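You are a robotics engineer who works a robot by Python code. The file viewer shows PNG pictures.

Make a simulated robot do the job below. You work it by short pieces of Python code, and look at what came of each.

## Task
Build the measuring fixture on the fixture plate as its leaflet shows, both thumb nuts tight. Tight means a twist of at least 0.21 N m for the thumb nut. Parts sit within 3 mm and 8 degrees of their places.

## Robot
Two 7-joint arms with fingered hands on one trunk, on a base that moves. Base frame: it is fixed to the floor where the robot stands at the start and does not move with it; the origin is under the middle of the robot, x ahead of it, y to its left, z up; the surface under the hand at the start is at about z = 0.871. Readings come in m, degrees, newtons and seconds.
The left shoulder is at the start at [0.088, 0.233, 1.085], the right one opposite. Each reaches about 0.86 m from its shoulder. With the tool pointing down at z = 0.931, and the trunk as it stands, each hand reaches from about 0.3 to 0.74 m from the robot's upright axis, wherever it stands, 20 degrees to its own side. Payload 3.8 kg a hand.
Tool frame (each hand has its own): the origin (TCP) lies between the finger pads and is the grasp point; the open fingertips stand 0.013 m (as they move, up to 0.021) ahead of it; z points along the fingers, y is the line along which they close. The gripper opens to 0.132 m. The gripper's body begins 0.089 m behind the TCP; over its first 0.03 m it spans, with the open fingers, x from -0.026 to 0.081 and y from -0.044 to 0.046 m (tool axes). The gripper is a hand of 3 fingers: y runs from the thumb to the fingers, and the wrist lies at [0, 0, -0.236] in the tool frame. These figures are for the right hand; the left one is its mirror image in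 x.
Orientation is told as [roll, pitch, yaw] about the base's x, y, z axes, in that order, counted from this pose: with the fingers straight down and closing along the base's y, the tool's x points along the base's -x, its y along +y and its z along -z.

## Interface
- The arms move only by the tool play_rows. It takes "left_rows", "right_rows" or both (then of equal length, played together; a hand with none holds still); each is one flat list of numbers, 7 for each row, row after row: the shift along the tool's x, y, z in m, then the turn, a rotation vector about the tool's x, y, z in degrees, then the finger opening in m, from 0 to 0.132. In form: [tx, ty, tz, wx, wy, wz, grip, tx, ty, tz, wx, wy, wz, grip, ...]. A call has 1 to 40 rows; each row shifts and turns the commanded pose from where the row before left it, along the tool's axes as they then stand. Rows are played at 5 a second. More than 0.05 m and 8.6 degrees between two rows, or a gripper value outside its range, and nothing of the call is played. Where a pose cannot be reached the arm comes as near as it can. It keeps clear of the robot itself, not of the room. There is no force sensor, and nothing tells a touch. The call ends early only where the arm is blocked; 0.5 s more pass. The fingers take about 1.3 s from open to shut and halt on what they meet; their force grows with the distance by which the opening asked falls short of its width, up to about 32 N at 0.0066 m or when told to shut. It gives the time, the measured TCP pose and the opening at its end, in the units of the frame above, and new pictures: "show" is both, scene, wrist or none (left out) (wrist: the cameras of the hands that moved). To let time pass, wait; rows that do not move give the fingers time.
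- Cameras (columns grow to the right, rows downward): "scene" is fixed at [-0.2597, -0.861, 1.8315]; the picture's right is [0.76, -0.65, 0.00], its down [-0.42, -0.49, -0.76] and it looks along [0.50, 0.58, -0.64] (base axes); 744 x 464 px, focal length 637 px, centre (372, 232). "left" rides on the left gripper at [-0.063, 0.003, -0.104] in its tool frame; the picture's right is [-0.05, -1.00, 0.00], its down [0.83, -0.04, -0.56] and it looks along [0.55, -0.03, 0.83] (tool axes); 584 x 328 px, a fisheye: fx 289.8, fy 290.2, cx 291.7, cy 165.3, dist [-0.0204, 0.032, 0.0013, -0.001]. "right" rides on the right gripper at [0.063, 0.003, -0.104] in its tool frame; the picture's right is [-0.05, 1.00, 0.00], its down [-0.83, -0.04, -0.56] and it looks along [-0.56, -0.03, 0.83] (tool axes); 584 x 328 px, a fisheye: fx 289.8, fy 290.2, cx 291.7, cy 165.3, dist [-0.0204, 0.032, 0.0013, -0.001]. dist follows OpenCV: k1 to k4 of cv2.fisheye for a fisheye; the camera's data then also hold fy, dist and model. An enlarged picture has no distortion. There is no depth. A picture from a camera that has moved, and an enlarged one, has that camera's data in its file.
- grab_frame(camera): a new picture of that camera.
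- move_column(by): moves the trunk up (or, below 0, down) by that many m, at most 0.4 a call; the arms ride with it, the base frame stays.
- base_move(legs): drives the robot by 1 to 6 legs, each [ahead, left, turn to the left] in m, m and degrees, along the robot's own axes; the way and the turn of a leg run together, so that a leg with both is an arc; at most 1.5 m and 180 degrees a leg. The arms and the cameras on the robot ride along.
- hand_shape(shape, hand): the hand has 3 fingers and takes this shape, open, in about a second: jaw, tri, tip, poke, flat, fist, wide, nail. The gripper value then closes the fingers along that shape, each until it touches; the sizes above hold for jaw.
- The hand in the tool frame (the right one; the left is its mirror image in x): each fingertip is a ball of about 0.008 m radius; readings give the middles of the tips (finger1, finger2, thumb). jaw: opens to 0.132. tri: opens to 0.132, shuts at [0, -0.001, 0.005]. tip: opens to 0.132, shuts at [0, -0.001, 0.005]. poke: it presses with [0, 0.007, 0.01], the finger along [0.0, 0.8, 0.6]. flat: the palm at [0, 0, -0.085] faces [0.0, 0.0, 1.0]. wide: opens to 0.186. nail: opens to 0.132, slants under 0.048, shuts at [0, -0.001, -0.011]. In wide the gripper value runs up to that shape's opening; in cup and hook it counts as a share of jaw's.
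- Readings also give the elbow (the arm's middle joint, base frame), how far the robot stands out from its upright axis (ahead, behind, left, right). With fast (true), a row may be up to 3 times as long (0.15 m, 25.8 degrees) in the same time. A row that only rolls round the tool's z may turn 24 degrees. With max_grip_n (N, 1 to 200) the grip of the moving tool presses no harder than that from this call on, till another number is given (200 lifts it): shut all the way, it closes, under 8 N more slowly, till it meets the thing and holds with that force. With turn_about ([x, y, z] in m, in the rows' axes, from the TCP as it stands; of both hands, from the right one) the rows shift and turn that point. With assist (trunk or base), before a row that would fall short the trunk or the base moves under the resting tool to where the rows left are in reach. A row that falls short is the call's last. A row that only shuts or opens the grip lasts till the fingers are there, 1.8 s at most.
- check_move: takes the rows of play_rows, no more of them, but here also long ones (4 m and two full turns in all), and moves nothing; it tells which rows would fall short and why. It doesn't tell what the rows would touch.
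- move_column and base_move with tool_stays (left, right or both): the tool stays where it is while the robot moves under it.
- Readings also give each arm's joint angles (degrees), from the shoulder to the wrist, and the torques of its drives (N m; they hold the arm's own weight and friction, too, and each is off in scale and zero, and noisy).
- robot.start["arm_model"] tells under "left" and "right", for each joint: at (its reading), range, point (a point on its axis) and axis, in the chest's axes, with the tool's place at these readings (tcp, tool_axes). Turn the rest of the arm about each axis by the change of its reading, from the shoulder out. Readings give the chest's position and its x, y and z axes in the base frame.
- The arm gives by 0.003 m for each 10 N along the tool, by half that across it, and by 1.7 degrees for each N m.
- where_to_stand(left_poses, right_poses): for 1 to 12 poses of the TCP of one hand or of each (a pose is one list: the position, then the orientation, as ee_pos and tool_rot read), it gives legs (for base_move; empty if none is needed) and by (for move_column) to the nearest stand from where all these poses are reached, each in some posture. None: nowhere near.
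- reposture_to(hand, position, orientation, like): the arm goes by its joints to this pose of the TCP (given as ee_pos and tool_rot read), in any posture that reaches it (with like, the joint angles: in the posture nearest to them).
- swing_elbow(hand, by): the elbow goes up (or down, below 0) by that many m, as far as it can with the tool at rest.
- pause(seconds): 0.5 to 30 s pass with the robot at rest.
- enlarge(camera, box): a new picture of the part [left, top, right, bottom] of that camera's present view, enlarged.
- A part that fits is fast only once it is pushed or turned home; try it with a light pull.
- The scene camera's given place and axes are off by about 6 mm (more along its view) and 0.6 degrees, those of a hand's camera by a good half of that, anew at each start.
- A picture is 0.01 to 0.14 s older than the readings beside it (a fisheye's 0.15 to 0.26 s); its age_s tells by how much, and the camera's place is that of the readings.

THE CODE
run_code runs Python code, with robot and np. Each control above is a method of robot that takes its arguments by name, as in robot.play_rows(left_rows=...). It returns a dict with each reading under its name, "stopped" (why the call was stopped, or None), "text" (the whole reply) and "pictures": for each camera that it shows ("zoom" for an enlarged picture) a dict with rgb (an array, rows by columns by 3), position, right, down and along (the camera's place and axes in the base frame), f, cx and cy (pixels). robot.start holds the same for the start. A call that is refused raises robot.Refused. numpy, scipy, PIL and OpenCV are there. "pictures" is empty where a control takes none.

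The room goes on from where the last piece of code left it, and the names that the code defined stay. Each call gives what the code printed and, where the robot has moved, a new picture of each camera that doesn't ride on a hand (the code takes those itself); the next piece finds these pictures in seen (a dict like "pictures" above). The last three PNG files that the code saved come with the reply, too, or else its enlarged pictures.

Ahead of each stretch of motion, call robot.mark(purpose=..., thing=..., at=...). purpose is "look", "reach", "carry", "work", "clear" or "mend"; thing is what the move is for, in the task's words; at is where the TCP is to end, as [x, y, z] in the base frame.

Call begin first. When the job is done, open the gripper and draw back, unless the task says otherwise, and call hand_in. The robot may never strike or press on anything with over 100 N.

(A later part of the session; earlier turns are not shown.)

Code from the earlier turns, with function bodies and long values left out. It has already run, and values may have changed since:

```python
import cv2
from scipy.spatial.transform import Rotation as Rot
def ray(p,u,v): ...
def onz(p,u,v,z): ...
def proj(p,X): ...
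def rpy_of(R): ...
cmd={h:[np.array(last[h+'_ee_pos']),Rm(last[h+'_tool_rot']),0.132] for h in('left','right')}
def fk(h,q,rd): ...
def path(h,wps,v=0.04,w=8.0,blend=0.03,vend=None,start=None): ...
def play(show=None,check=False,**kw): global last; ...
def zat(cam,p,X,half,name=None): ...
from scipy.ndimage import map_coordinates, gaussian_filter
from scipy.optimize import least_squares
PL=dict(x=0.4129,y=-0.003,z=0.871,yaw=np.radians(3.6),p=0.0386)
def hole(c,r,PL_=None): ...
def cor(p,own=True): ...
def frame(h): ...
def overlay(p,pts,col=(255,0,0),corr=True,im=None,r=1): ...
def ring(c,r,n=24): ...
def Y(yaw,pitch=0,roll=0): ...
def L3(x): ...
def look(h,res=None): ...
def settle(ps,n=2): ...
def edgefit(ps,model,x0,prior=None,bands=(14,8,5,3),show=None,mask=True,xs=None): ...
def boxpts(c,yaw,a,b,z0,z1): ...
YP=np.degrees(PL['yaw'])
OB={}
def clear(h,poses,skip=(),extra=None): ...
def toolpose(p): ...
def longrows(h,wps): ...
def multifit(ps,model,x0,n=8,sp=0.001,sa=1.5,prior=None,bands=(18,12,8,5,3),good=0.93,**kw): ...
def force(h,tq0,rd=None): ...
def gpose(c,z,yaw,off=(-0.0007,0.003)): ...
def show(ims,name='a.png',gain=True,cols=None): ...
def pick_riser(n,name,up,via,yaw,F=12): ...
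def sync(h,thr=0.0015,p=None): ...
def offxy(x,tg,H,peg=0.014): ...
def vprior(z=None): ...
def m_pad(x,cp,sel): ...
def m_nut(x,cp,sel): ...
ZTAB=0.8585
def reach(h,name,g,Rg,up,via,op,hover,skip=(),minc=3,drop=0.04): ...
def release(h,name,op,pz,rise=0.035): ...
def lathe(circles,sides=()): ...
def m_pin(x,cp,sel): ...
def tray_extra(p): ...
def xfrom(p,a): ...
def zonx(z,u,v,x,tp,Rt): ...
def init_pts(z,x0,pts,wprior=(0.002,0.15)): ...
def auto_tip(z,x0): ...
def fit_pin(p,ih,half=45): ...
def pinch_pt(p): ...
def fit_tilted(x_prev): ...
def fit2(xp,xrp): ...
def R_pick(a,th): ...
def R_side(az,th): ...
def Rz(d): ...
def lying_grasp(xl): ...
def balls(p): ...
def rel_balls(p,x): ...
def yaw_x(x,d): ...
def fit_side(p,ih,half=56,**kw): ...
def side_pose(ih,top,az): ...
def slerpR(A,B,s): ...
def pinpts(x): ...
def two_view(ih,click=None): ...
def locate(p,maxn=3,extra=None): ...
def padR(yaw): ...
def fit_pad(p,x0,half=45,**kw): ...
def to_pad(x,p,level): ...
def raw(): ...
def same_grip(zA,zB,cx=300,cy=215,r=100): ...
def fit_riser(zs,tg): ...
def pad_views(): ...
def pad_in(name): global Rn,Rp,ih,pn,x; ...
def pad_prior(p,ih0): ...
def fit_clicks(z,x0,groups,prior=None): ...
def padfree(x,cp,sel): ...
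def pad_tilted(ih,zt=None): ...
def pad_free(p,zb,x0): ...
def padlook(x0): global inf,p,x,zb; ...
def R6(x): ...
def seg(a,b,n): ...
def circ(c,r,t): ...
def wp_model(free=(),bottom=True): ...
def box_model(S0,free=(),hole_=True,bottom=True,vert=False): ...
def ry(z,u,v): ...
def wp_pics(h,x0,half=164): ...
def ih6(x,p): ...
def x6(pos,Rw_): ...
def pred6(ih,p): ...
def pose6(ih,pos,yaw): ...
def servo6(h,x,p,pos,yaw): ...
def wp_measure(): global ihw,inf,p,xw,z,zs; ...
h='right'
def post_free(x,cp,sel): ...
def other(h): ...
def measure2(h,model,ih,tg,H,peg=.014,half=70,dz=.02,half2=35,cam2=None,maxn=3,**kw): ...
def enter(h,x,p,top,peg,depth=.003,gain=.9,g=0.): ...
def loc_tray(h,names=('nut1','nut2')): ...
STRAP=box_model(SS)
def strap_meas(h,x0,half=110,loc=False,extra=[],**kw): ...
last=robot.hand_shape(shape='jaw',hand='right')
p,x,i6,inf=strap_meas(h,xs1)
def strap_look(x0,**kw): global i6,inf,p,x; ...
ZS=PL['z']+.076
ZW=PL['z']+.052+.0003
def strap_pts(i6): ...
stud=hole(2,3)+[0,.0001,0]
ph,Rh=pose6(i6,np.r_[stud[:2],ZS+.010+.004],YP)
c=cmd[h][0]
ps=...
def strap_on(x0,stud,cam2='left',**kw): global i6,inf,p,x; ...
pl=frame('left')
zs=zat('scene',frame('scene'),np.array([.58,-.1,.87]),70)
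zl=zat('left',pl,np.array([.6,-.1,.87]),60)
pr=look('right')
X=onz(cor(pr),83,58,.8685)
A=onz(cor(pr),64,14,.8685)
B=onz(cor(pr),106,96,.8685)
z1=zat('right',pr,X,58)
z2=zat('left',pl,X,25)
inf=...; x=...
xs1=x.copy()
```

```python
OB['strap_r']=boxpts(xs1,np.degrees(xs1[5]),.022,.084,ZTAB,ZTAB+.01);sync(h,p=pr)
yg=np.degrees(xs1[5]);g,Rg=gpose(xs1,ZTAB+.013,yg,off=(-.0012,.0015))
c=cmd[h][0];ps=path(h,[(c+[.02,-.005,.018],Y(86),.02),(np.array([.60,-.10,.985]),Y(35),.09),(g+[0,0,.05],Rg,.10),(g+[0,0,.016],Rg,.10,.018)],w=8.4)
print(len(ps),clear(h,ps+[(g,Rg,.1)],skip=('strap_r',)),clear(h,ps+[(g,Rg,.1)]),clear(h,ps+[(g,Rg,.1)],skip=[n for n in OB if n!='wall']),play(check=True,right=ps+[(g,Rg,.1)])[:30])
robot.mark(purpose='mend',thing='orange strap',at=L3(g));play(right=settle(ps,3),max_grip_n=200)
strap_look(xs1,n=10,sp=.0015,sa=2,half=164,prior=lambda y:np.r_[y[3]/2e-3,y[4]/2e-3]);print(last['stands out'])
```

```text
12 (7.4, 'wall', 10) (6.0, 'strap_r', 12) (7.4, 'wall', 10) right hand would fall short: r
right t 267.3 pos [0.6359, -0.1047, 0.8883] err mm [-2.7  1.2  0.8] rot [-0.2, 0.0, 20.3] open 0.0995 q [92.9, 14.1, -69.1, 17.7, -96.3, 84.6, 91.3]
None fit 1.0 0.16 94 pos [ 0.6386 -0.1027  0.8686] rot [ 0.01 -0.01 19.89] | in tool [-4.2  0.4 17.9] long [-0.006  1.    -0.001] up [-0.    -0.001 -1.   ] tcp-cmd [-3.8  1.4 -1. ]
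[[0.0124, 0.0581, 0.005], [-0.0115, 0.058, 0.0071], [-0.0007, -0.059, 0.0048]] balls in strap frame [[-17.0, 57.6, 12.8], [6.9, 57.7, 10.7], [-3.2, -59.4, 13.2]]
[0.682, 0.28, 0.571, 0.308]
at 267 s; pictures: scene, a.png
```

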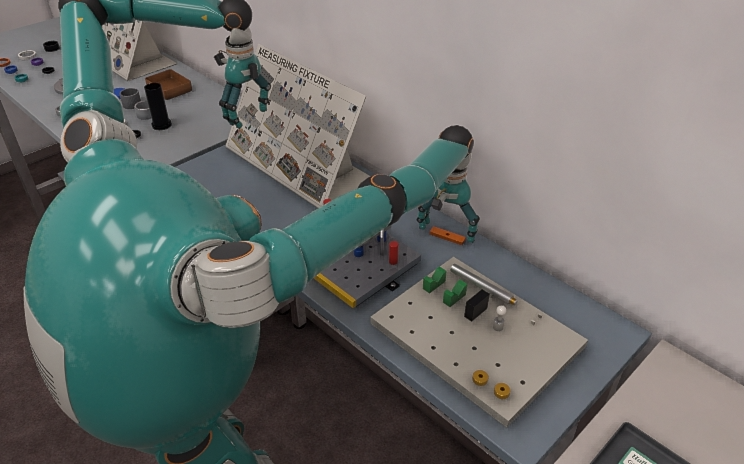

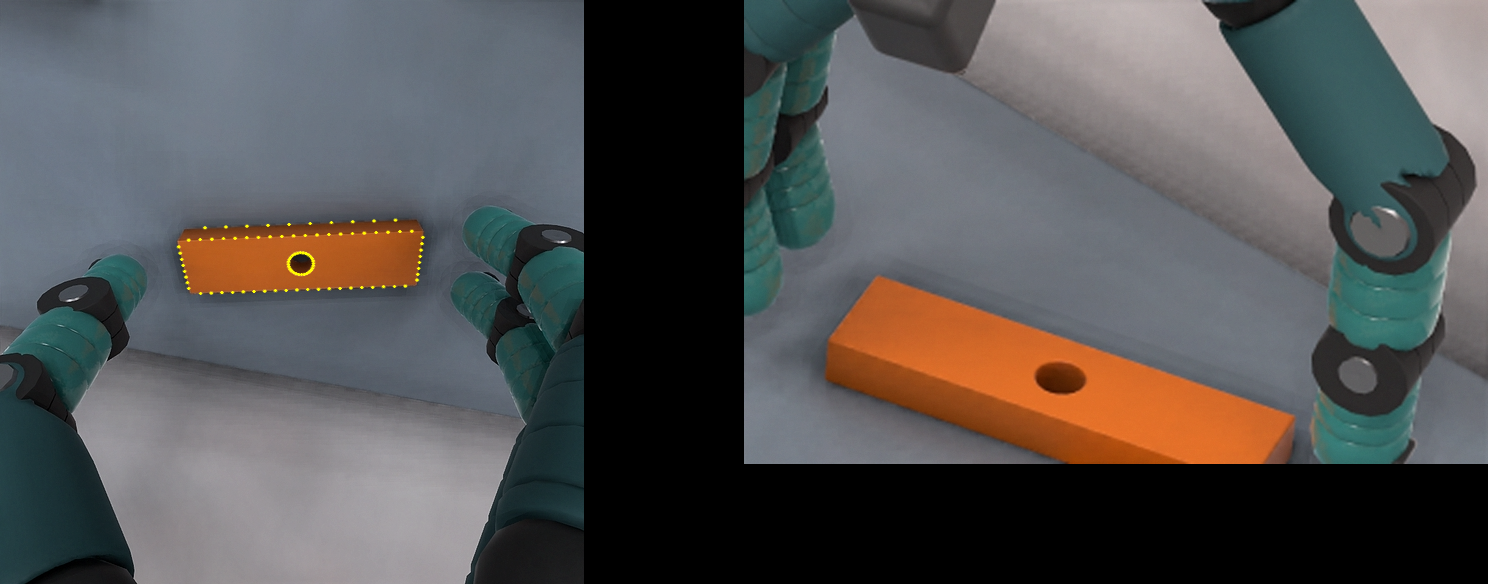

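```python
t,R=toolpose(p);d=R@np.array([-.0030,-.001,0]);g2=cmd[h][0]+d+[0,0,-.0148]
print(robot.check_move(right_rows=longrows(h,[(g2,cmd[h][1])]))['text'])
for a in(1,2,3):
    Rt=cmd[h][1]@Rot.from_euler('y',-a,degrees=True).as_matrix();print(a,np.round(Rt@[0,0,-.236]*1e3,1),robot.check_move(right_rows=longrows(h,[(g2,Rt)]))['text'][:150])
t_,R_,pts=fk(h,last['right_joint angles'],last);print(np.round(pts,3),[k for k in last if 'chest' in k],last.get('chest'))
print(robot.where_to_stand(right_poses=[list(g2)+[0,0,20],[.46,-.07,.96,0,0,155]])['text'])
```

```text
right hand would fall short: row 1 (row 1: the arm is stretched; short by 0.014 m and 0.0 degrees; the last pose is in reach with the trunk moved by -0.1 m; with assist the robot looks for a place from which the rows are in reach)
right fingertips at the last pose, as now bent (base frame): [[0.609, -0.055, 0.868], [0.632, -0.047, 0.867], [0.661, -0.161, 0.869]]
1 [ -3.9  -1.4 236. ] every row is in reach
right fingertips at the last pose, as now bent (base frame): [[0.609, -0.055, 0.868], [0.632, -0.047, 0.867], [0.661, -0.161, 0.
2 [ -7.7  -2.8 235.9] every row is in reach
right fingertips at the last pose, as now bent (base frame): [[0.609, -0.055, 0.868], [0.632, -0.047, 0.868], [0.661, -0.161, 0.
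3 [-11.6  -4.2 235.7] every row is in reach
right fingertips at the last pose, as now bent (base frame): [[0.609, -0.055, 0.868], [0.632, -0.047, 0.868], [0.661, -0.161, 0.
[[ 0.008 -0.174  1.175]
 [ 0.031 -0.237  1.192]
 [ 0.127 -0.23   1.18 ]
 [ 0.348 -0.186  1.155]
 [ 0.447 -0.179  1.143]
 [ 0.635 -0.104  1.124]
 [ 0.635 -0.105  1.069]] ['chest position', 'chest axes'] None
legs: [[0.075, 0.0, 0.0]]
by: -0.1
at 267 s; pictures: scene
```

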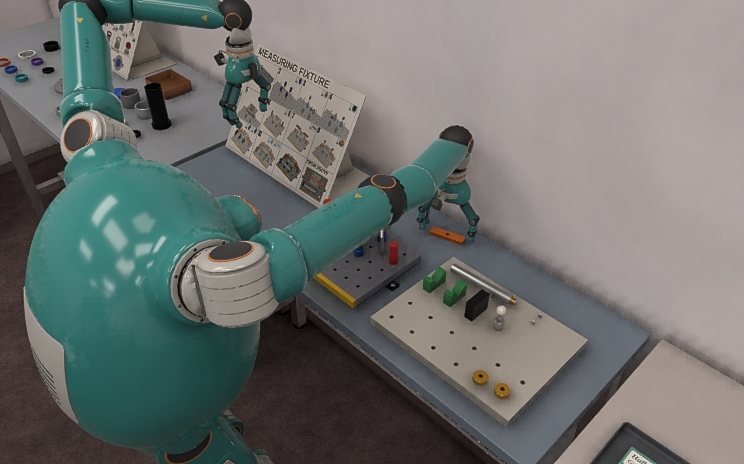

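```python
Rr=cmd[h][1]@Rot.from_euler('y',-2,degrees=True).as_matrix();R0=cmd[h][1];Rm_=R0@Rot.from_euler('y',-1.2,degrees=True).as_matrix()
g2=cmd[h][0]+R@np.array([-.0026,-.0008,0])+[0,0,-.0146]
ps=[(g2+[0,0,.011],Rm_,.10),(g2+[0,0,.005],Rr,.10),(g2+[0,0,.0015],Rr,.10),(g2,Rr,.10)]
tx=play(check=True,right=ps);assert tx.startswith('every'),tx
robot.mark(purpose='reach',thing='orange strap',at=L3(g2));play(right=settle(ps,2))
def strap_look(x0,**kw):
    global p,x,i6,inf,zsc
    p,x,i6,inf=strap_meas(h,x0,**kw);print(last[h+'_fingertips'],'balls in strap frame',np.round((balls(p)-x[:3])@R6(x)*1e3,1).tolist());zsc=zat('scene',frame('scene'),x[:3]+[0,0,.005],24);show([overlay(inf['z'],balls(p),col=(255,0,255),r=2,im=inf['ims'][0]),zsc])
flat=lambda y:np.r_[y[3]/2e-3,y[4]/2e-3]
strap_look(x,n=6,sp=.0015,sa=1,half=164,prior=flat)
```

```text
right t 268.5 pos [0.6392, -0.1053, 0.8752] err mm [-2.2  0.4  2.3] rot [0.0, -1.9, 20.2] open 0.0995 q [90.8, 16.2, -69.3, 22.9, -96.8, 81.8, 93.8]
None fit 1.0 0.15 94 pos [ 0.6393 -0.1049  0.8681] rot [ 0.01 -0.01 20.01] | in tool [-0.3  1.   4.6] long [-0.005  1.     0.001] up [-0.036  0.001 -0.999] tcp-cmd [-2.1 -0.3 -0.2]
[[0.0124, 0.0581, 0.005], [-0.0115, 0.058, 0.0071], [-0.0007, -0.059, 0.0048]] balls in strap frame [[-13.0, 57.0, -0.8], [11.0, 57.1, -2.0], [0.7, -60.0, -0.2]]
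at 269 s; pictures: scene, a.png
```

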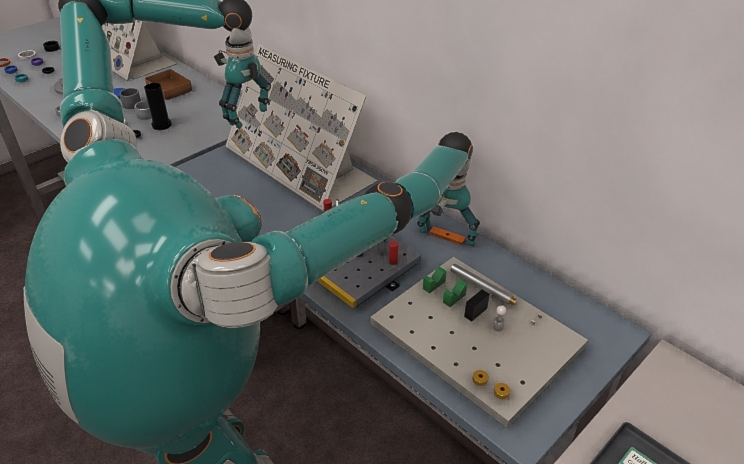

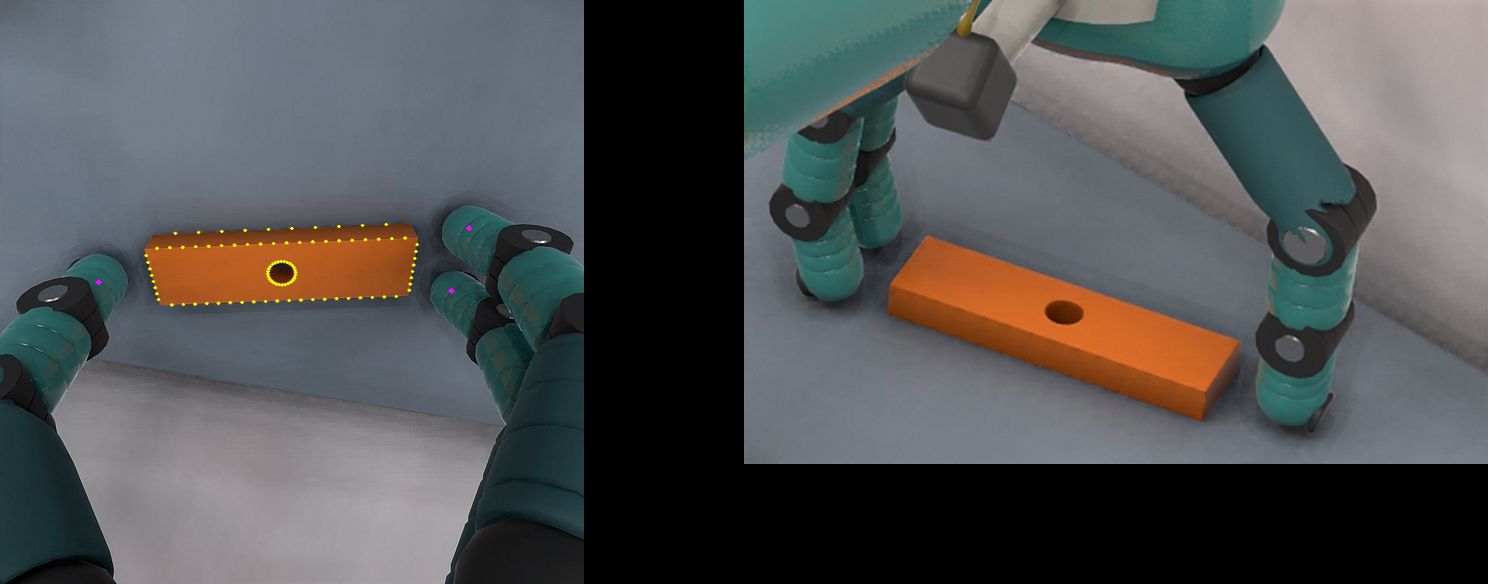

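```python
def sil_pts(z,c,link,r=.008,arc=75):
    q=cor(z);im=gaussian_filter(z['rgb'].astype(float),(0.7,0.7,0));f=(im[...,1]-im[...,0]*.5-im[...,2]*.5)/(im.mean(2)+15)
    uv=proj(q,c);d=uv-proj(q,c+link*.01);a0=np.arctan2(d[1],d[0]);rp=r/np.linalg.norm(c-q['position'])*q['f'];out=[]
    for a in a0+np.radians(np.linspace(-arc,arc,25)):
        s=np.arange(.45*rp,1.6*rp,.25);P=uv+np.outer(s,[np.cos(a),np.sin(a)])-.5;v=map_coordinates(f,[P[:,1],P[:,0]],order=1);g=-np.gradient(gaussian_filter(v,2));j=g.argmax()
        if g[j]>.004: out.append(P[j]+.5)
    return np.array(out)
def fit_ball(zs,c,link,rfix=None):
    for it in range(2):
        D=[(cor(z),sil_pts(z,c,link)) for z in zs];Rs=[[ray(q,*uv) for uv in P] for q,P in D]
        def f(y):
            e=np.array([np.linalg.norm(np.cross(y[:3]-o,d))-y[3] for R_ in Rs for o,d in R_])*1e3
            return np.r_[e,(y[3]-rfix)*1e4] if rfix else e
        s=least_squares(f,np.r_[c,.008],loss='cauchy',f_scale=.15,x_scale=1e-3);c=s.x[:3]
    return c,s.x[3],float(np.median(np.abs(s.fun))),D
xsc,i2=edgefit([zsc],STRAP,x,prior=lambda y:np.r_[y[3]/1e-3,y[4]/1e-3,(y[:3]-x[:3])@zsc['along']/1e-5]);dsc=xsc[:3]-x[:3];print('scene offset',np.round(dsc*1e3,2),i2['inl'])
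zq=dict(zsc);zq['position']=np.array(zsc['position'])-dsc;t,R=toolpose(p);ims=[inf['z']['rgb'].copy(),zsc['rgb'].copy()]
for b,lk in zip(balls(p),([0,.3,-.95],[0,.3,-.95],[0,-.2,-.98])):
    c,r,e,D=fit_ball([inf['z'],zq],b,R@np.array(lk));print(np.round((c-x[:3])@R6(x)*1e3,2),'r',round(r*1e3,2),'res',round(e,2),'tool',np.round(R.T@(c-t)*1e3,1))
    for im,(q,P) in zip(ims,D):
        for u,v in P: cv2.circle(im,(int(u),int(v)),1,(255,255,0),-1)
show(ims)
```

```text
scene offset [-0.01  0.62  0.55] 1.0
[-11.2   57.73  -1.51] r 7.69 res 0.13 tool [10.7 58.8  5.8]
[10.81 56.75 -0.69] r 6.9 res 0.14 tool [-11.4  57.7   5.8]
[  0.42 -59.9   -0.27] r 8.53 res 0.13 tool [ -0.4 -58.9   4.8]
at 269 s; pictures: a.png
```

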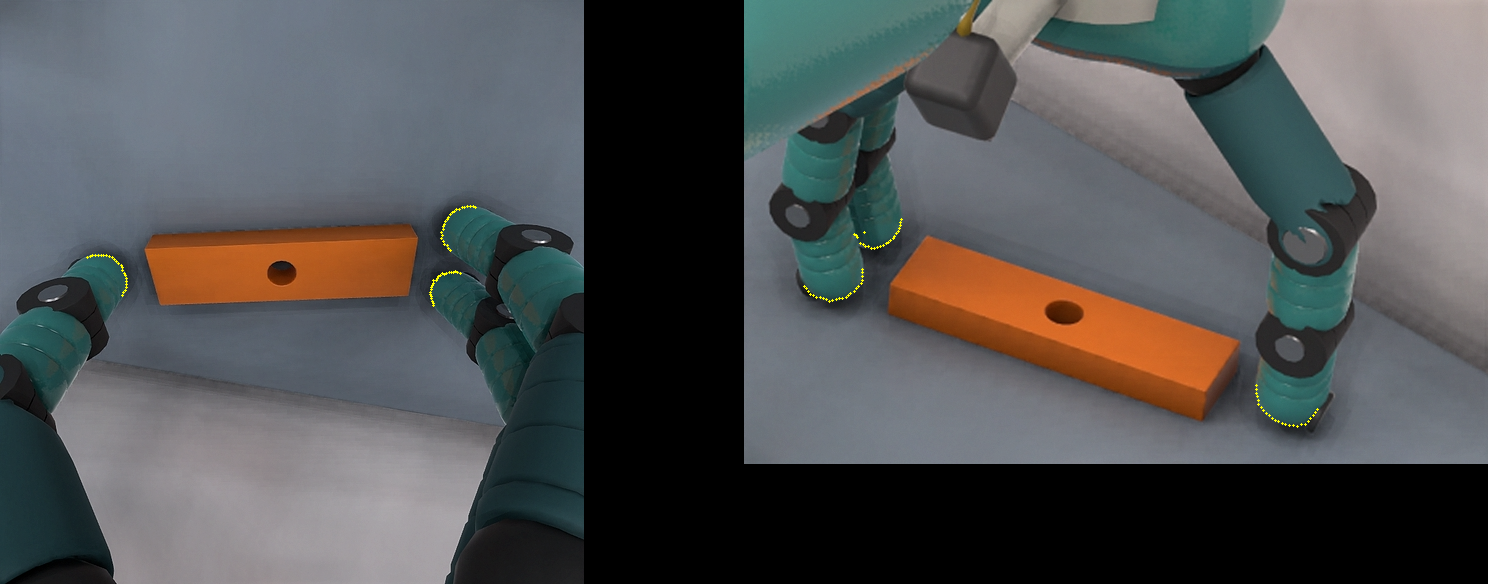

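```python
B=balls(p);za=zat('right',p,B[2],26);zb_=zat('scene',frame('scene'),B[2],8);zc=zat('right',p,(B[0]+B[1])/2,34);zd=zat('scene',frame('scene'),B[0],8)
show([za,zb_,zc,zd],cols=2)
```

```text
at 269 s; pictures: a.png
```

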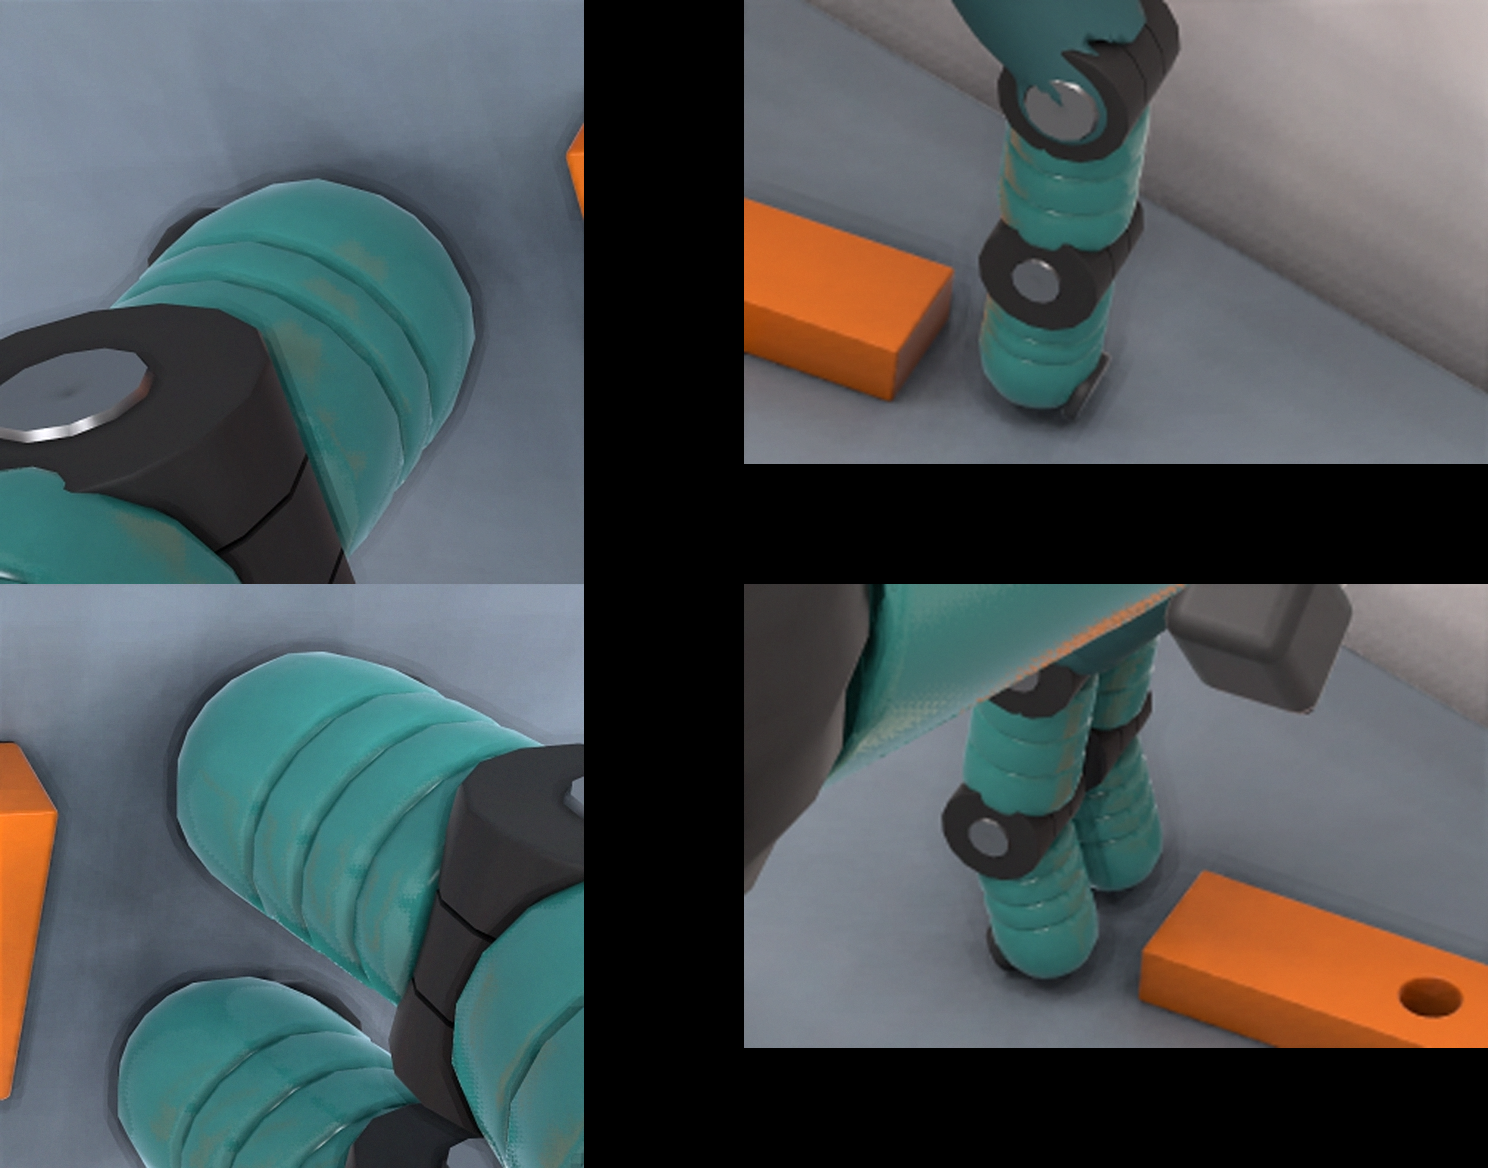

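```python
Rr=cmd[h][1]@Rot.from_euler('x',-.5,degrees=True).as_matrix();c=cmd[h][0]+[0,0,-.0016]
play(right=settle([(c,Rr,.10)],2))
def tri_balls(links=([0,.3,-.95],[0,.3,-.95],[0,-.2,-.98])):
    xsc,i2=edgefit([zsc],STRAP,x,prior=lambda y:np.r_[(y[3:5]-x[3:5])/1e-3,(y[:3]-x[:3])@zsc['along']/1e-5]);dsc=xsc[:3]-x[:3]
    zq=dict(zsc);zq['position']=np.array(zsc['position'])-dsc;t,R=toolpose(p)
    for b,lk,rf in zip(balls(p),links,(.0075,.0075,.0085)):
        try: c,r,e,D=fit_ball([inf['z'],zq],b,R@np.array(lk),rf);print(np.round((c-x[:3])@R6(x)*1e3,2),'res',round(e,2),'tool',np.round(R.T@(c-t)*1e3,1))
        except Exception as e: print('no fit')
strap_look(x,n=6,sp=.001,sa=1,half=164,prior=flat);tri_balls()
```

```text
right t 269.2 pos [0.639, -0.1043, 0.8735] err mm [-2.4  1.4  2.2] rot [0.4, -2.0, 20.1] open 0.0991 q [90.8, 15.9, -69.1, 21.8, -96.5, 81.6, 93.1]
None fit 1.0 0.15 94 pos [ 0.6386 -0.1055  0.8685] rot [ 0.03  0.   19.86] | in tool [-0.3  1.4  3.9] long [-0.007  1.     0.008] up [-0.036  0.008 -0.999] tcp-cmd [-2.6 -1.3  1.1]
[[0.0124, 0.0581, 0.005], [-0.0115, 0.058, 0.0071], [0.0009, -0.059, 0.0041]] balls in strap frame [[-13.0, 56.6, -1.1], [10.9, 56.7, -2.3], [-0.7, -60.4, -0.7]]
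[-11.25  57.65  -2.31] res 0.12 tool [10.7 59.2  6.3]
[12.32 57.58 -2.42] res 0.14 tool [-12.9  58.9   7.2]
[  0.35 -60.18  -1.33] res 0.13 tool [ -0.2 -58.7   4.8]
at 269 s; pictures: scene, a.png
```

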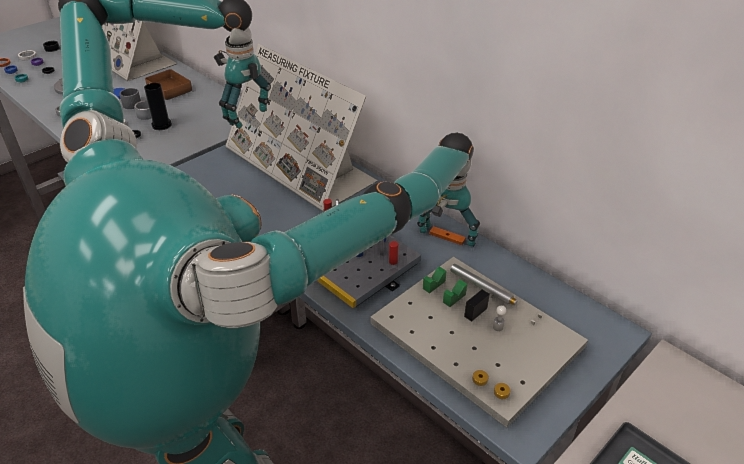

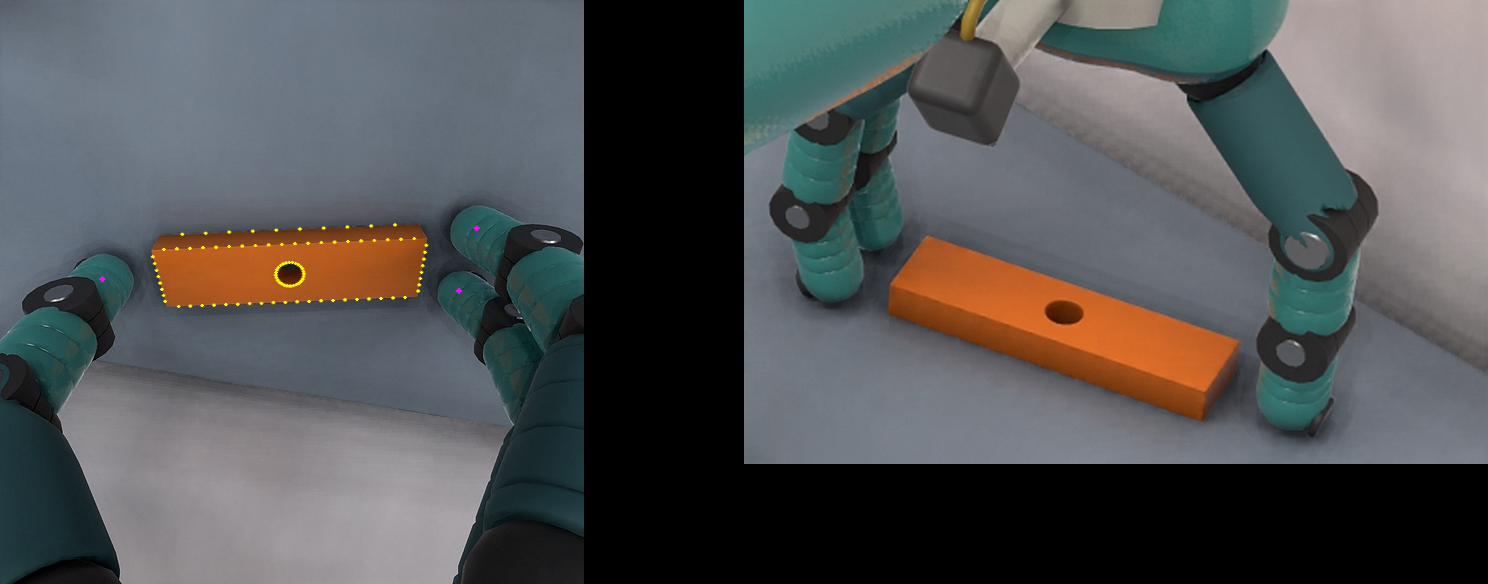

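```python
play(right=settle([(cmd[h][0],Rr,0.)],3),max_grip_n=12)
strap_look(x,n=8,sp=.0015,sa=1,half=164);tri_balls()
```

```text
right t 270.5 pos [0.6382, -0.1014, 0.8741] err mm [-3.2  4.3  2.8] rot [0.6, -2.0, 20.3] open 0.0871 q [90.8, 15.9, -69.0, 22.0, -96.4, 81.6, 93.1]
None fit 1.0 0.16 91 pos [ 0.6391 -0.1039  0.8684] rot [ 0.07 -0.11 19.92] | in tool [-0.3 -0.5  3.8] long [-0.007  1.     0.012] up [-0.034  0.012 -0.999] tcp-cmd [-2.8  2.1  0.9]
[[0.0119, 0.0511, 0.0051], [-0.0118, 0.0461, 0.0049], [0.0001, -0.0586, 0.0041]] balls in strap frame [[-12.5, 51.5, -1.1], [11.2, 46.7, -0.1], [0.1, -58.1, -1.0]]
[-11.77  53.37  -0.7 ] res 0.32 tool [11.2 53.   4.8]
[10.69 49.53  0.65] res 0.26 tool [-11.3  49.    4.1]
[ -1.65 -55.27   0.88] res 0.29 tool [  1.7 -55.7   2.2]
at 271 s; pictures: scene, a.png
```

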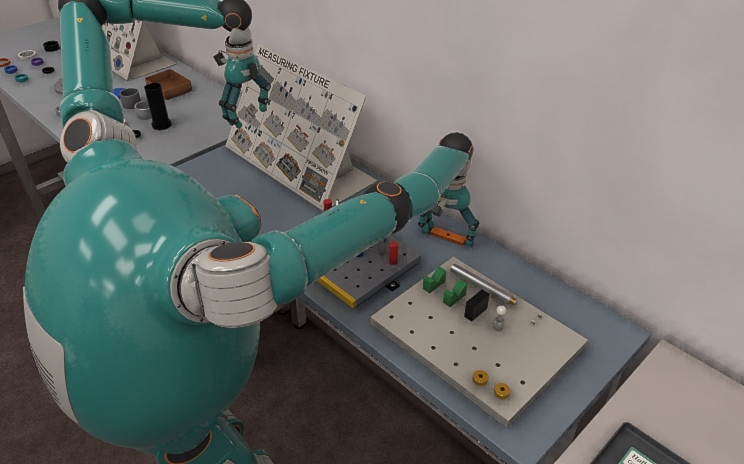

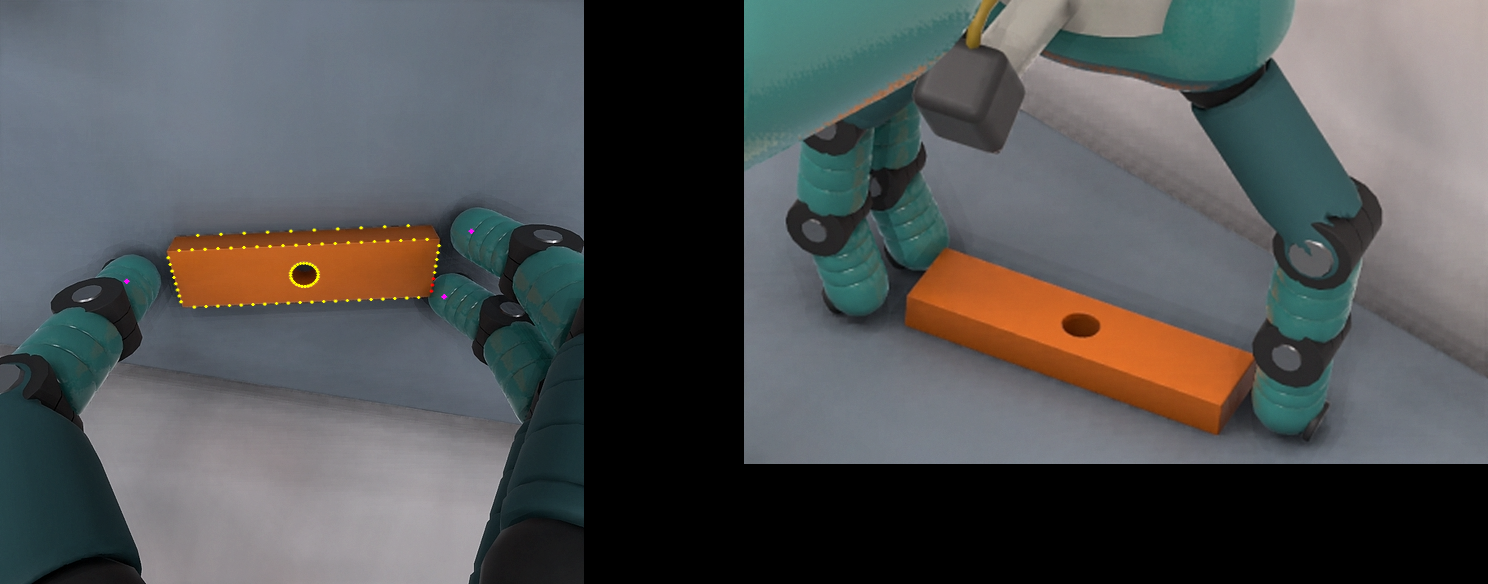

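```python
play(right=settle([(cmd[h][0]+[0,0,.0011],Rr,0.)],4))
strap_look(x,n=8,sp=.0015,sa=1,half=164);tri_balls()
```

```text
right t 271.8 pos [0.6382, -0.1046, 0.8748] err mm [-3.2  1.1  2.4] rot [0.6, -1.8, 20.2] open 0.078 q [90.8, 16.0, -69.0, 21.9, -96.4, 81.7, 93.1]
None fit 0.99 0.22 83 pos [ 0.6396 -0.105   0.868 ] rot [ 0.8  -0.74 18.93] | in tool [-0.4 -0.6  4.7] long [-0.023  1.     0.002] up [-0.019  0.002 -1.   ] tcp-cmd [-2.5  1.1  0.3]
[[0.0125, 0.0465, 0.0053], [-0.0117, 0.046, 0.0049], [0.0001, -0.0482, 0.0041]] balls in strap frame [[-13.9, 46.8, -0.8], [10.3, 46.8, 0.1], [0.6, -47.6, 0.5]]
[-12.15  48.23  -1.61] res 0.1 tool [10.7 47.9  6.2]
[ 9.81 47.99  1.86] res 0.3 tool [-11.3  47.2   3.1]
[  1.32 -48.16  -0.93] res 0.18 tool [ -0.6 -48.8   5.6]
at 272 s; pictures: scene, a.png
```

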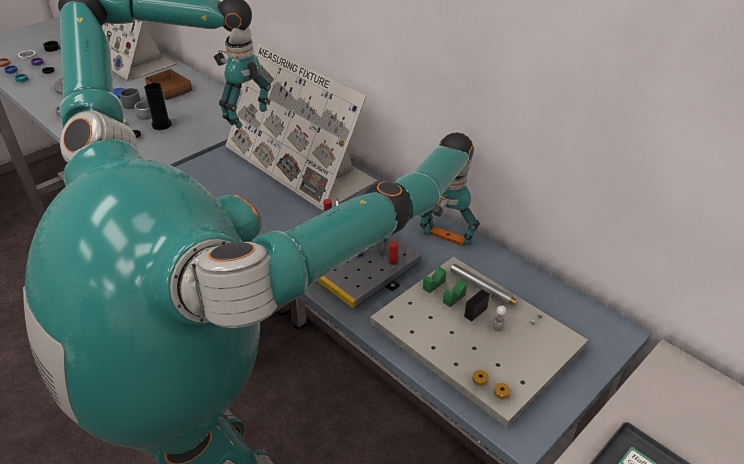

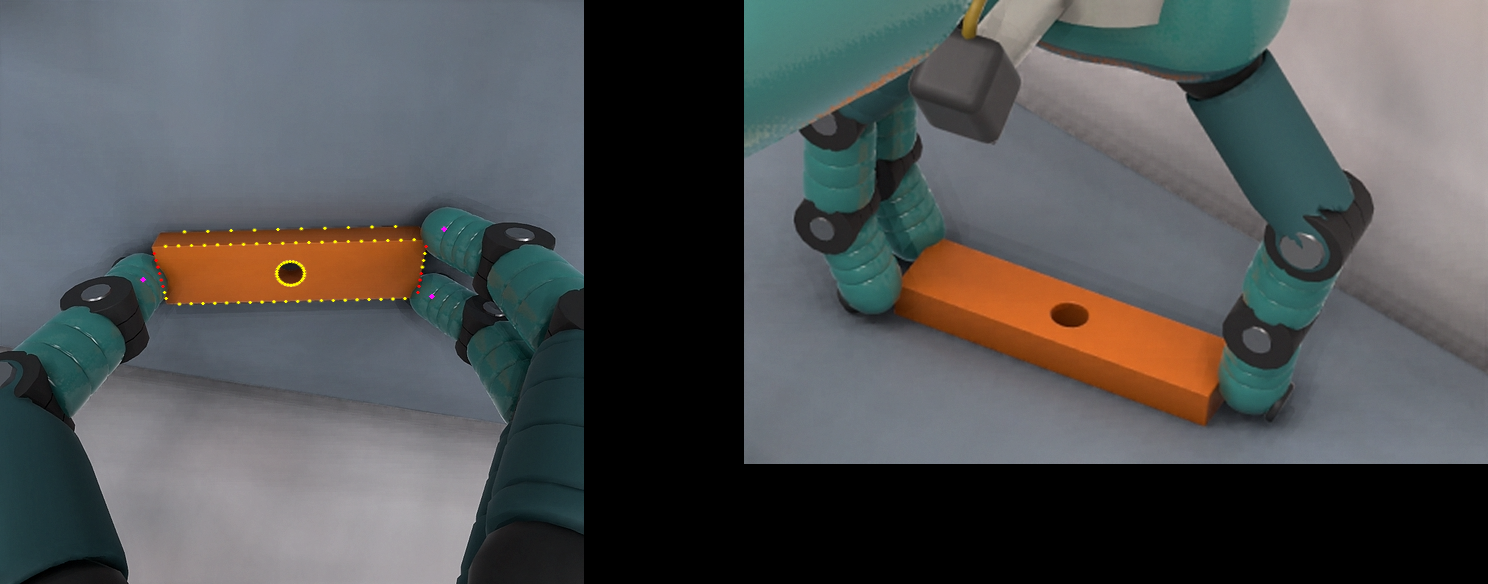

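```python
c=cmd[h][0].copy();Rr=cmd[h][1]@Rot.from_euler('x',-.3,degrees=True).as_matrix()
play(right=settle([(c,cmd[h][1],0.),(c,cmd[h][1],0.),(c-[0,0,.0012],Rr,0.),(c-[0,0,.0025],Rr,0.)],2),max_grip_n=2.5)
strap_look(x,n=8,sp=.001,sa=1,half=164,prior=flat);tri_balls()
```

```text
right t 273.5 pos [0.639, -0.1044, 0.8744] err mm [-2.4  1.3  4.5] rot [0.8, -1.8, 20.3] open 0.0796 q [91.4, 14.3, -68.8, 17.9, -96.1, 81.6, 90.8]
None fit 1.0 0.2 84 pos [ 0.6391 -0.1067  0.8678] rot [ 0.01 -0.01 18.69] | in tool [-0.  -0.9  3.9] long [-0.029  0.999  0.015] up [-0.032  0.015 -0.999] tcp-cmd [-2.7 -0.3  1.9]
[[0.0119, 0.0486, 0.0051], [-0.0123, 0.0469, 0.0058], [0.0002, -0.0517, 0.0036]] balls in strap frame [[-13.3, 49.2, -0.9], [10.9, 48.2, -0.8], [1.3, -50.8, -0.4]]
[-12.13  49.12  -1.6 ] res 0.11 tool [10.8 48.5  5.9]
[ 9.77 48.52  1.46] res 0.29 tool [-11.2  47.3   3.5]
[  1.45 -48.98  -2.05] res 0.24 tool [ -0.  -49.9   5.2]
at 273 s; pictures: scene, a.png
```

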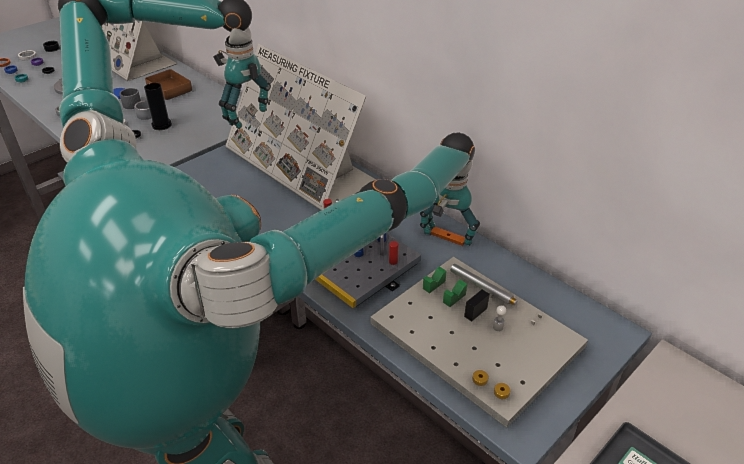

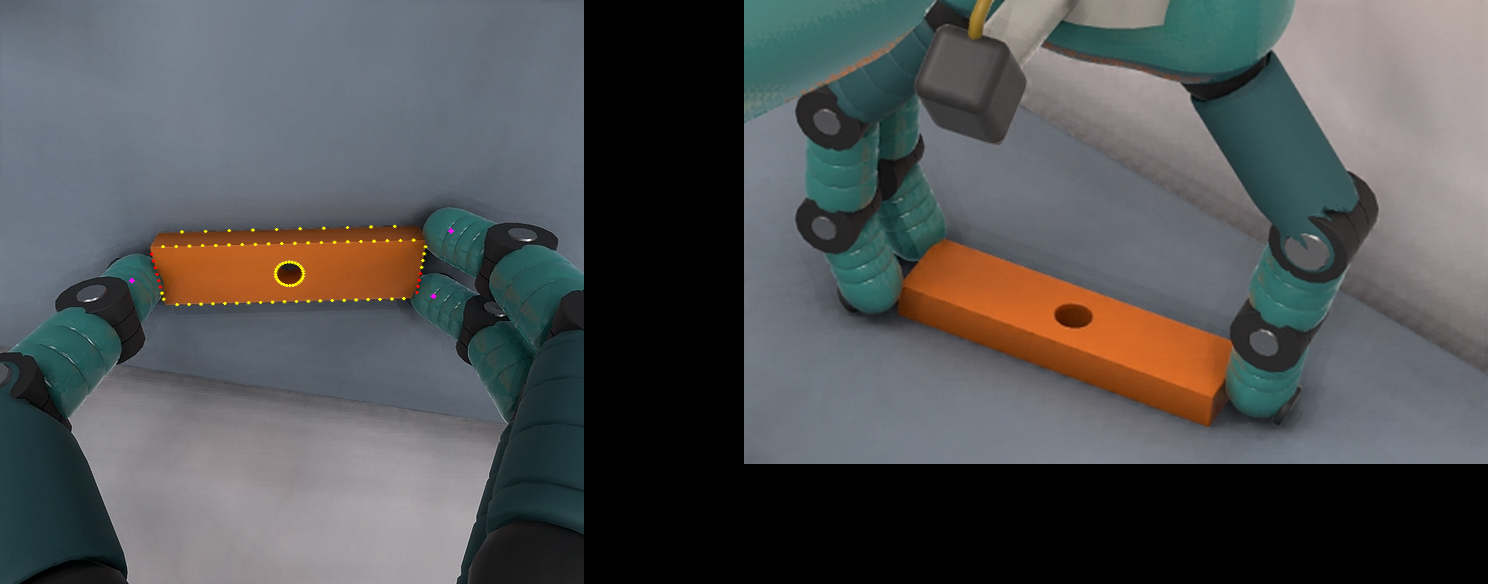

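```python
robot.mark(purpose='carry',thing='orange strap',at=L3(hole(2,3)+[0,0,.075]))
c=cmd[h][0].copy()
play(right=settle([(c+[0,0,d],Rr,0.) for d in(0,0,.0008,.0016,.0022,.003,.005,.008)],2),max_grip_n=9)
strap_look(i6,n=8,sp=.001,sa=2,half=164);tri_balls()
last=robot.pause(seconds=1.5)
strap_look(i6,n=8,sp=.001,sa=2,half=164);tri_balls()
```

```text
right t 275.6 pos [0.6405, -0.1044, 0.8774] err mm [-0.9  1.3 -0.5] rot [0.4, -2.0, 20.1] open 0.0779 q [91.3, 15.6, -68.9, 20.7, -96.2, 82.0, 92.4]
None fit 0.99 0.19 84 pos [ 0.6411 -0.1071  0.8717] rot [ 0.96 -2.54 18.55] | in tool [-0.2 -1.4  4.5] long [-0.031  0.999  0.01 ] up [ 0.012  0.01  -1.   ] tcp-cmd [-1.  -0.2 -1.7]
[[0.0124, 0.0461, 0.0057], [-0.0117, 0.0461, 0.0047], [-0.0002, -0.0501, 0.0037]] balls in strap frame [[-14.0, 47.1, -0.5], [10.1, 47.8, 0.2], [1.5, -48.7, 0.4]]
[-12.46  48.14  -1.29] res 0.12 tool [10.8 47.1  6.5]
[10.8  48.11 -0.05] res 0.31 tool [-12.4  46.3   4.9]
[  1.52 -48.12  -1.69] res 0.22 tool [ -0.3 -49.6   5.7]
None fit 1.0 0.23 83 pos [ 0.641  -0.1071  0.8714] rot [ 0.71 -2.55 18.4 ] | in tool [-0.1 -1.4  4.5] long [-0.033  0.999  0.014] up [ 0.011  0.015 -1.   ] tcp-cmd [-1.1 -0.2 -2. ]
[[0.0124, 0.0461, 0.0057], [-0.0117, 0.0461, 0.0047], [-0.0002, -0.0501, 0.0037]] balls in strap frame [[-14.1, 47.1, -0.4], [10.0, 47.9, 0.3], [1.7, -48.7, 0.0]]
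[-12.6   48.1   -1.12] res 0.07 tool [10.9 47.1  6.4]
[10.32 47.96  0.72] res 0.32 tool [-12.   46.2   4.3]
[  1.7  -48.15  -1.47] res 0.18 tool [ -0.2 -49.6   5.2]
at 277 s; pictures: scene, a.png
```

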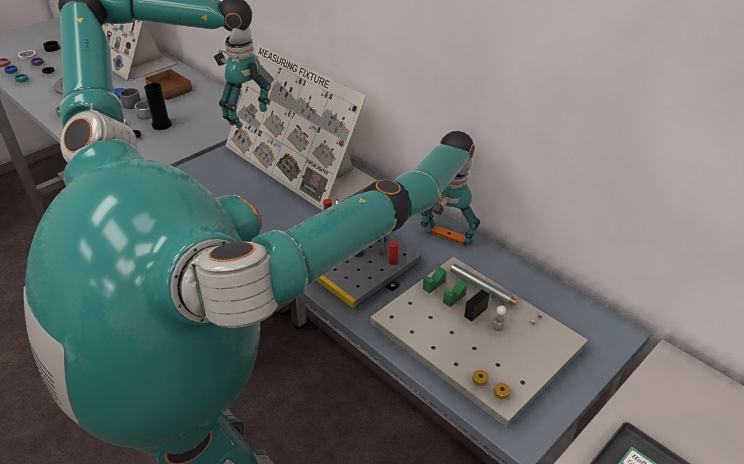

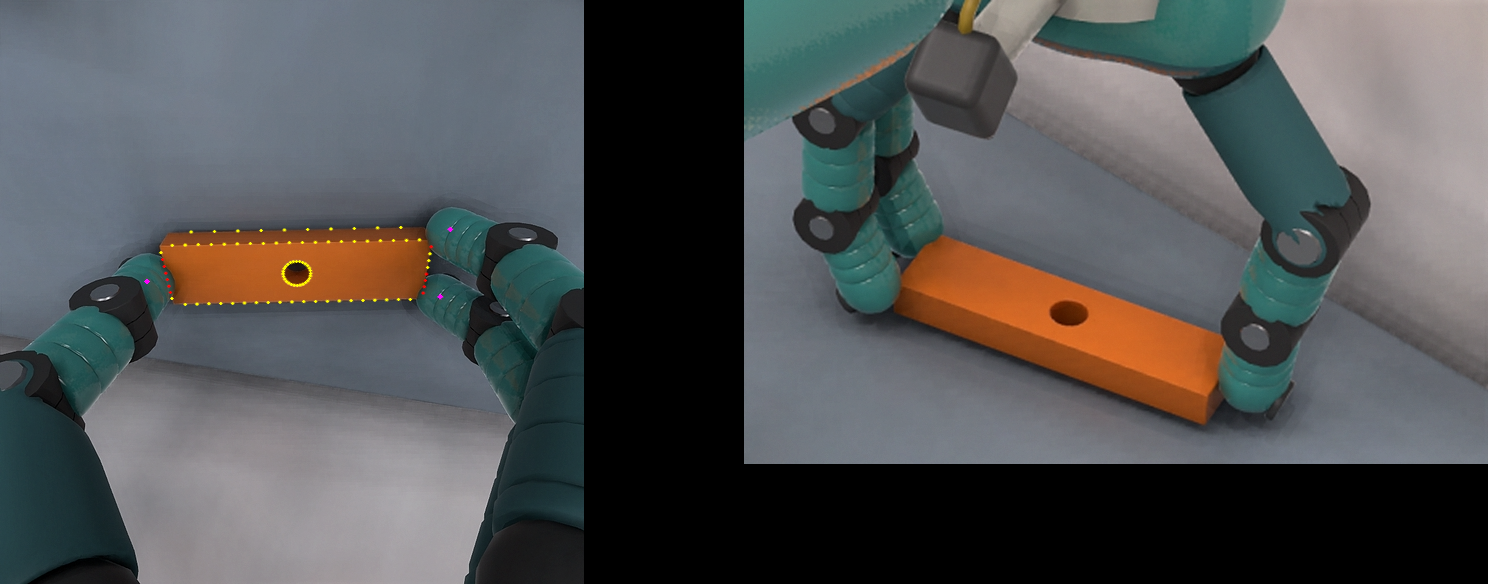

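```python
BETA=28;YS=YP+180-BETA
ph,Rh=pose6(i6,np.r_[stud[:2],ZS+.010+.003],YS);print(ph,rpy_of(Rh))
c=cmd[h][0];R0=cmd[h][1];rv=Rot.from_matrix(R0.T@Rh).as_rotvec();Rf=lambda s:R0@Rot.from_rotvec(rv*s).as_matrix()
ps=path(h,[(c+[-.012,0,.025],Rf(.04),None,.015),(np.array([.585,-.095,.975]),Rf(.42),None,.028),(np.array([.52,-.08,1.0]),Rf(.8),None,.028),(ph+[0,0,.015],Rh,None,.028),(ph,Rh,None,.012)],v=.028,w=14)
def clear_op(ps,op,**kw): return clear(h,[(a,b,op) for a,b,_ in ps],**kw)
print(len(ps),clear_op(ps,.08,skip=('strap_r',)),clear_op(ps[:-1],.08,extra=strap_pts(i6),skip=('strap_r',)))
for dz in(.012,.018,.027): print(dz,clear(h,[(ph-[0,0,dz],Rh,.081)],skip=('strap_r',)),clear(h,[(ph-[0,0,dz],Rh,.09)],skip=('strap_r',)))
print(play(check=True,right=ps+[(ph-[0,0,.025],Rh,0.)])[:200])
```

```text
[ 0.4596 -0.0719  0.9802] [  0.8398   0.6226 157.4931]
14 (9.2, 'wp', 13) (10.4, 'stud_r', 12)
0.012 (5.6, 'wp', 0) (3.9, 'wp', 0)
0.018 (4.3, 'wp', 0) (2.9, 'wp', 0)
0.027 (2.0, 'wp', 0) (1.2, 'wp', 0)
every row is in reach
right fingertips at the last pose, as now bent (base frame): [[0.452, -0.119, 0.951], [0.429, -0.11, 0.952], [0.477, -0.025, 0.951]]
at 277 s; pictures: scene
```

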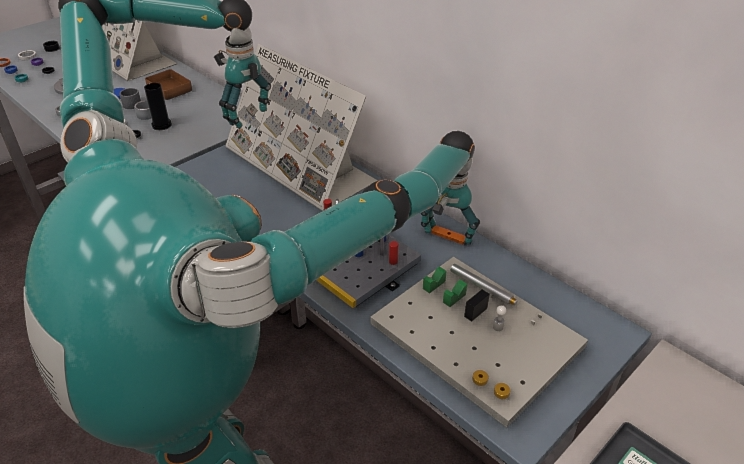

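```python
ps=path(h,[(c+[-.012,0,.025],Rf(.08),None,.015),(np.array([.585,-.095,.97]),Rf(.45),None,.028),(np.array([.52,-.08,1.0]),Rf(.8),None,.028),(ph+[0,0,.012],Rf(.96),None,.028),(ph,Rh,None,.012)],v=.028,w=8.4)
print(len(ps),clear_op(ps,.08,skip=('strap_r',)),clear_op(ps[:-1],.08,extra=strap_pts(i6),skip=('strap_r',)));play(right=settle(ps))
def strap_on(x0,stud,YS,cam2='left',**kw):
    global p,x,i6,inf
    p2=frame(cam2);l2=locate(p2,2) if cam2!='scene' else None;z2=zat(cam2,p2,np.r_[stud[:2],ZS],30)
    p,x,i6,inf=strap_meas(h,x0,loc=True,half=150,**kw);a=R6(x)[:,2]
    print('hole bottom - stud top',np.round((x[:3]-a*.01-np.r_[stud[:2],ZS])*1e3,2),'top over seat',round((x[2]-ZW-.01)*1e3,1),'yaw err',round((np.degrees(x[5])-YS+90)%180-90,2),l2 and l2[:2])
    show([inf['ims'][0],overlay(z2,STRAP(x,z2['position'],None)[0],col=(0,255,255))])
strap_on(i6,stud,YS,sa=2)
```

```text
19 (9.2, 'wp', 18) (9.3, 'stud_r', 17)
right t 281.4 pos [0.4591, -0.0693, 0.9799] err mm [-0.5  2.6 -0.3] rot [0.9, 0.5, 157.4] open 0.0771 q [91.2, 42.3, -67.0, 95.7, -90.0, 95.2, 4.7]
(8, 0.79) fit 0.99 0.26 84 pos [ 0.4586 -0.0682  0.9752] rot [ -1.34  -2.28 155.25] | in tool [-0.6 -1.5  4.9] long [-0.035  0.999  0.012] up [-0.038  0.011 -0.999] tcp-cmd [-1.   2.2 -0.1]
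hole bottom - stud top [-1.08  2.15  2.49] top over seat 26.2 yaw err -0.34 (25, 0.24)
at 281 s; pictures: scene, a.png
```

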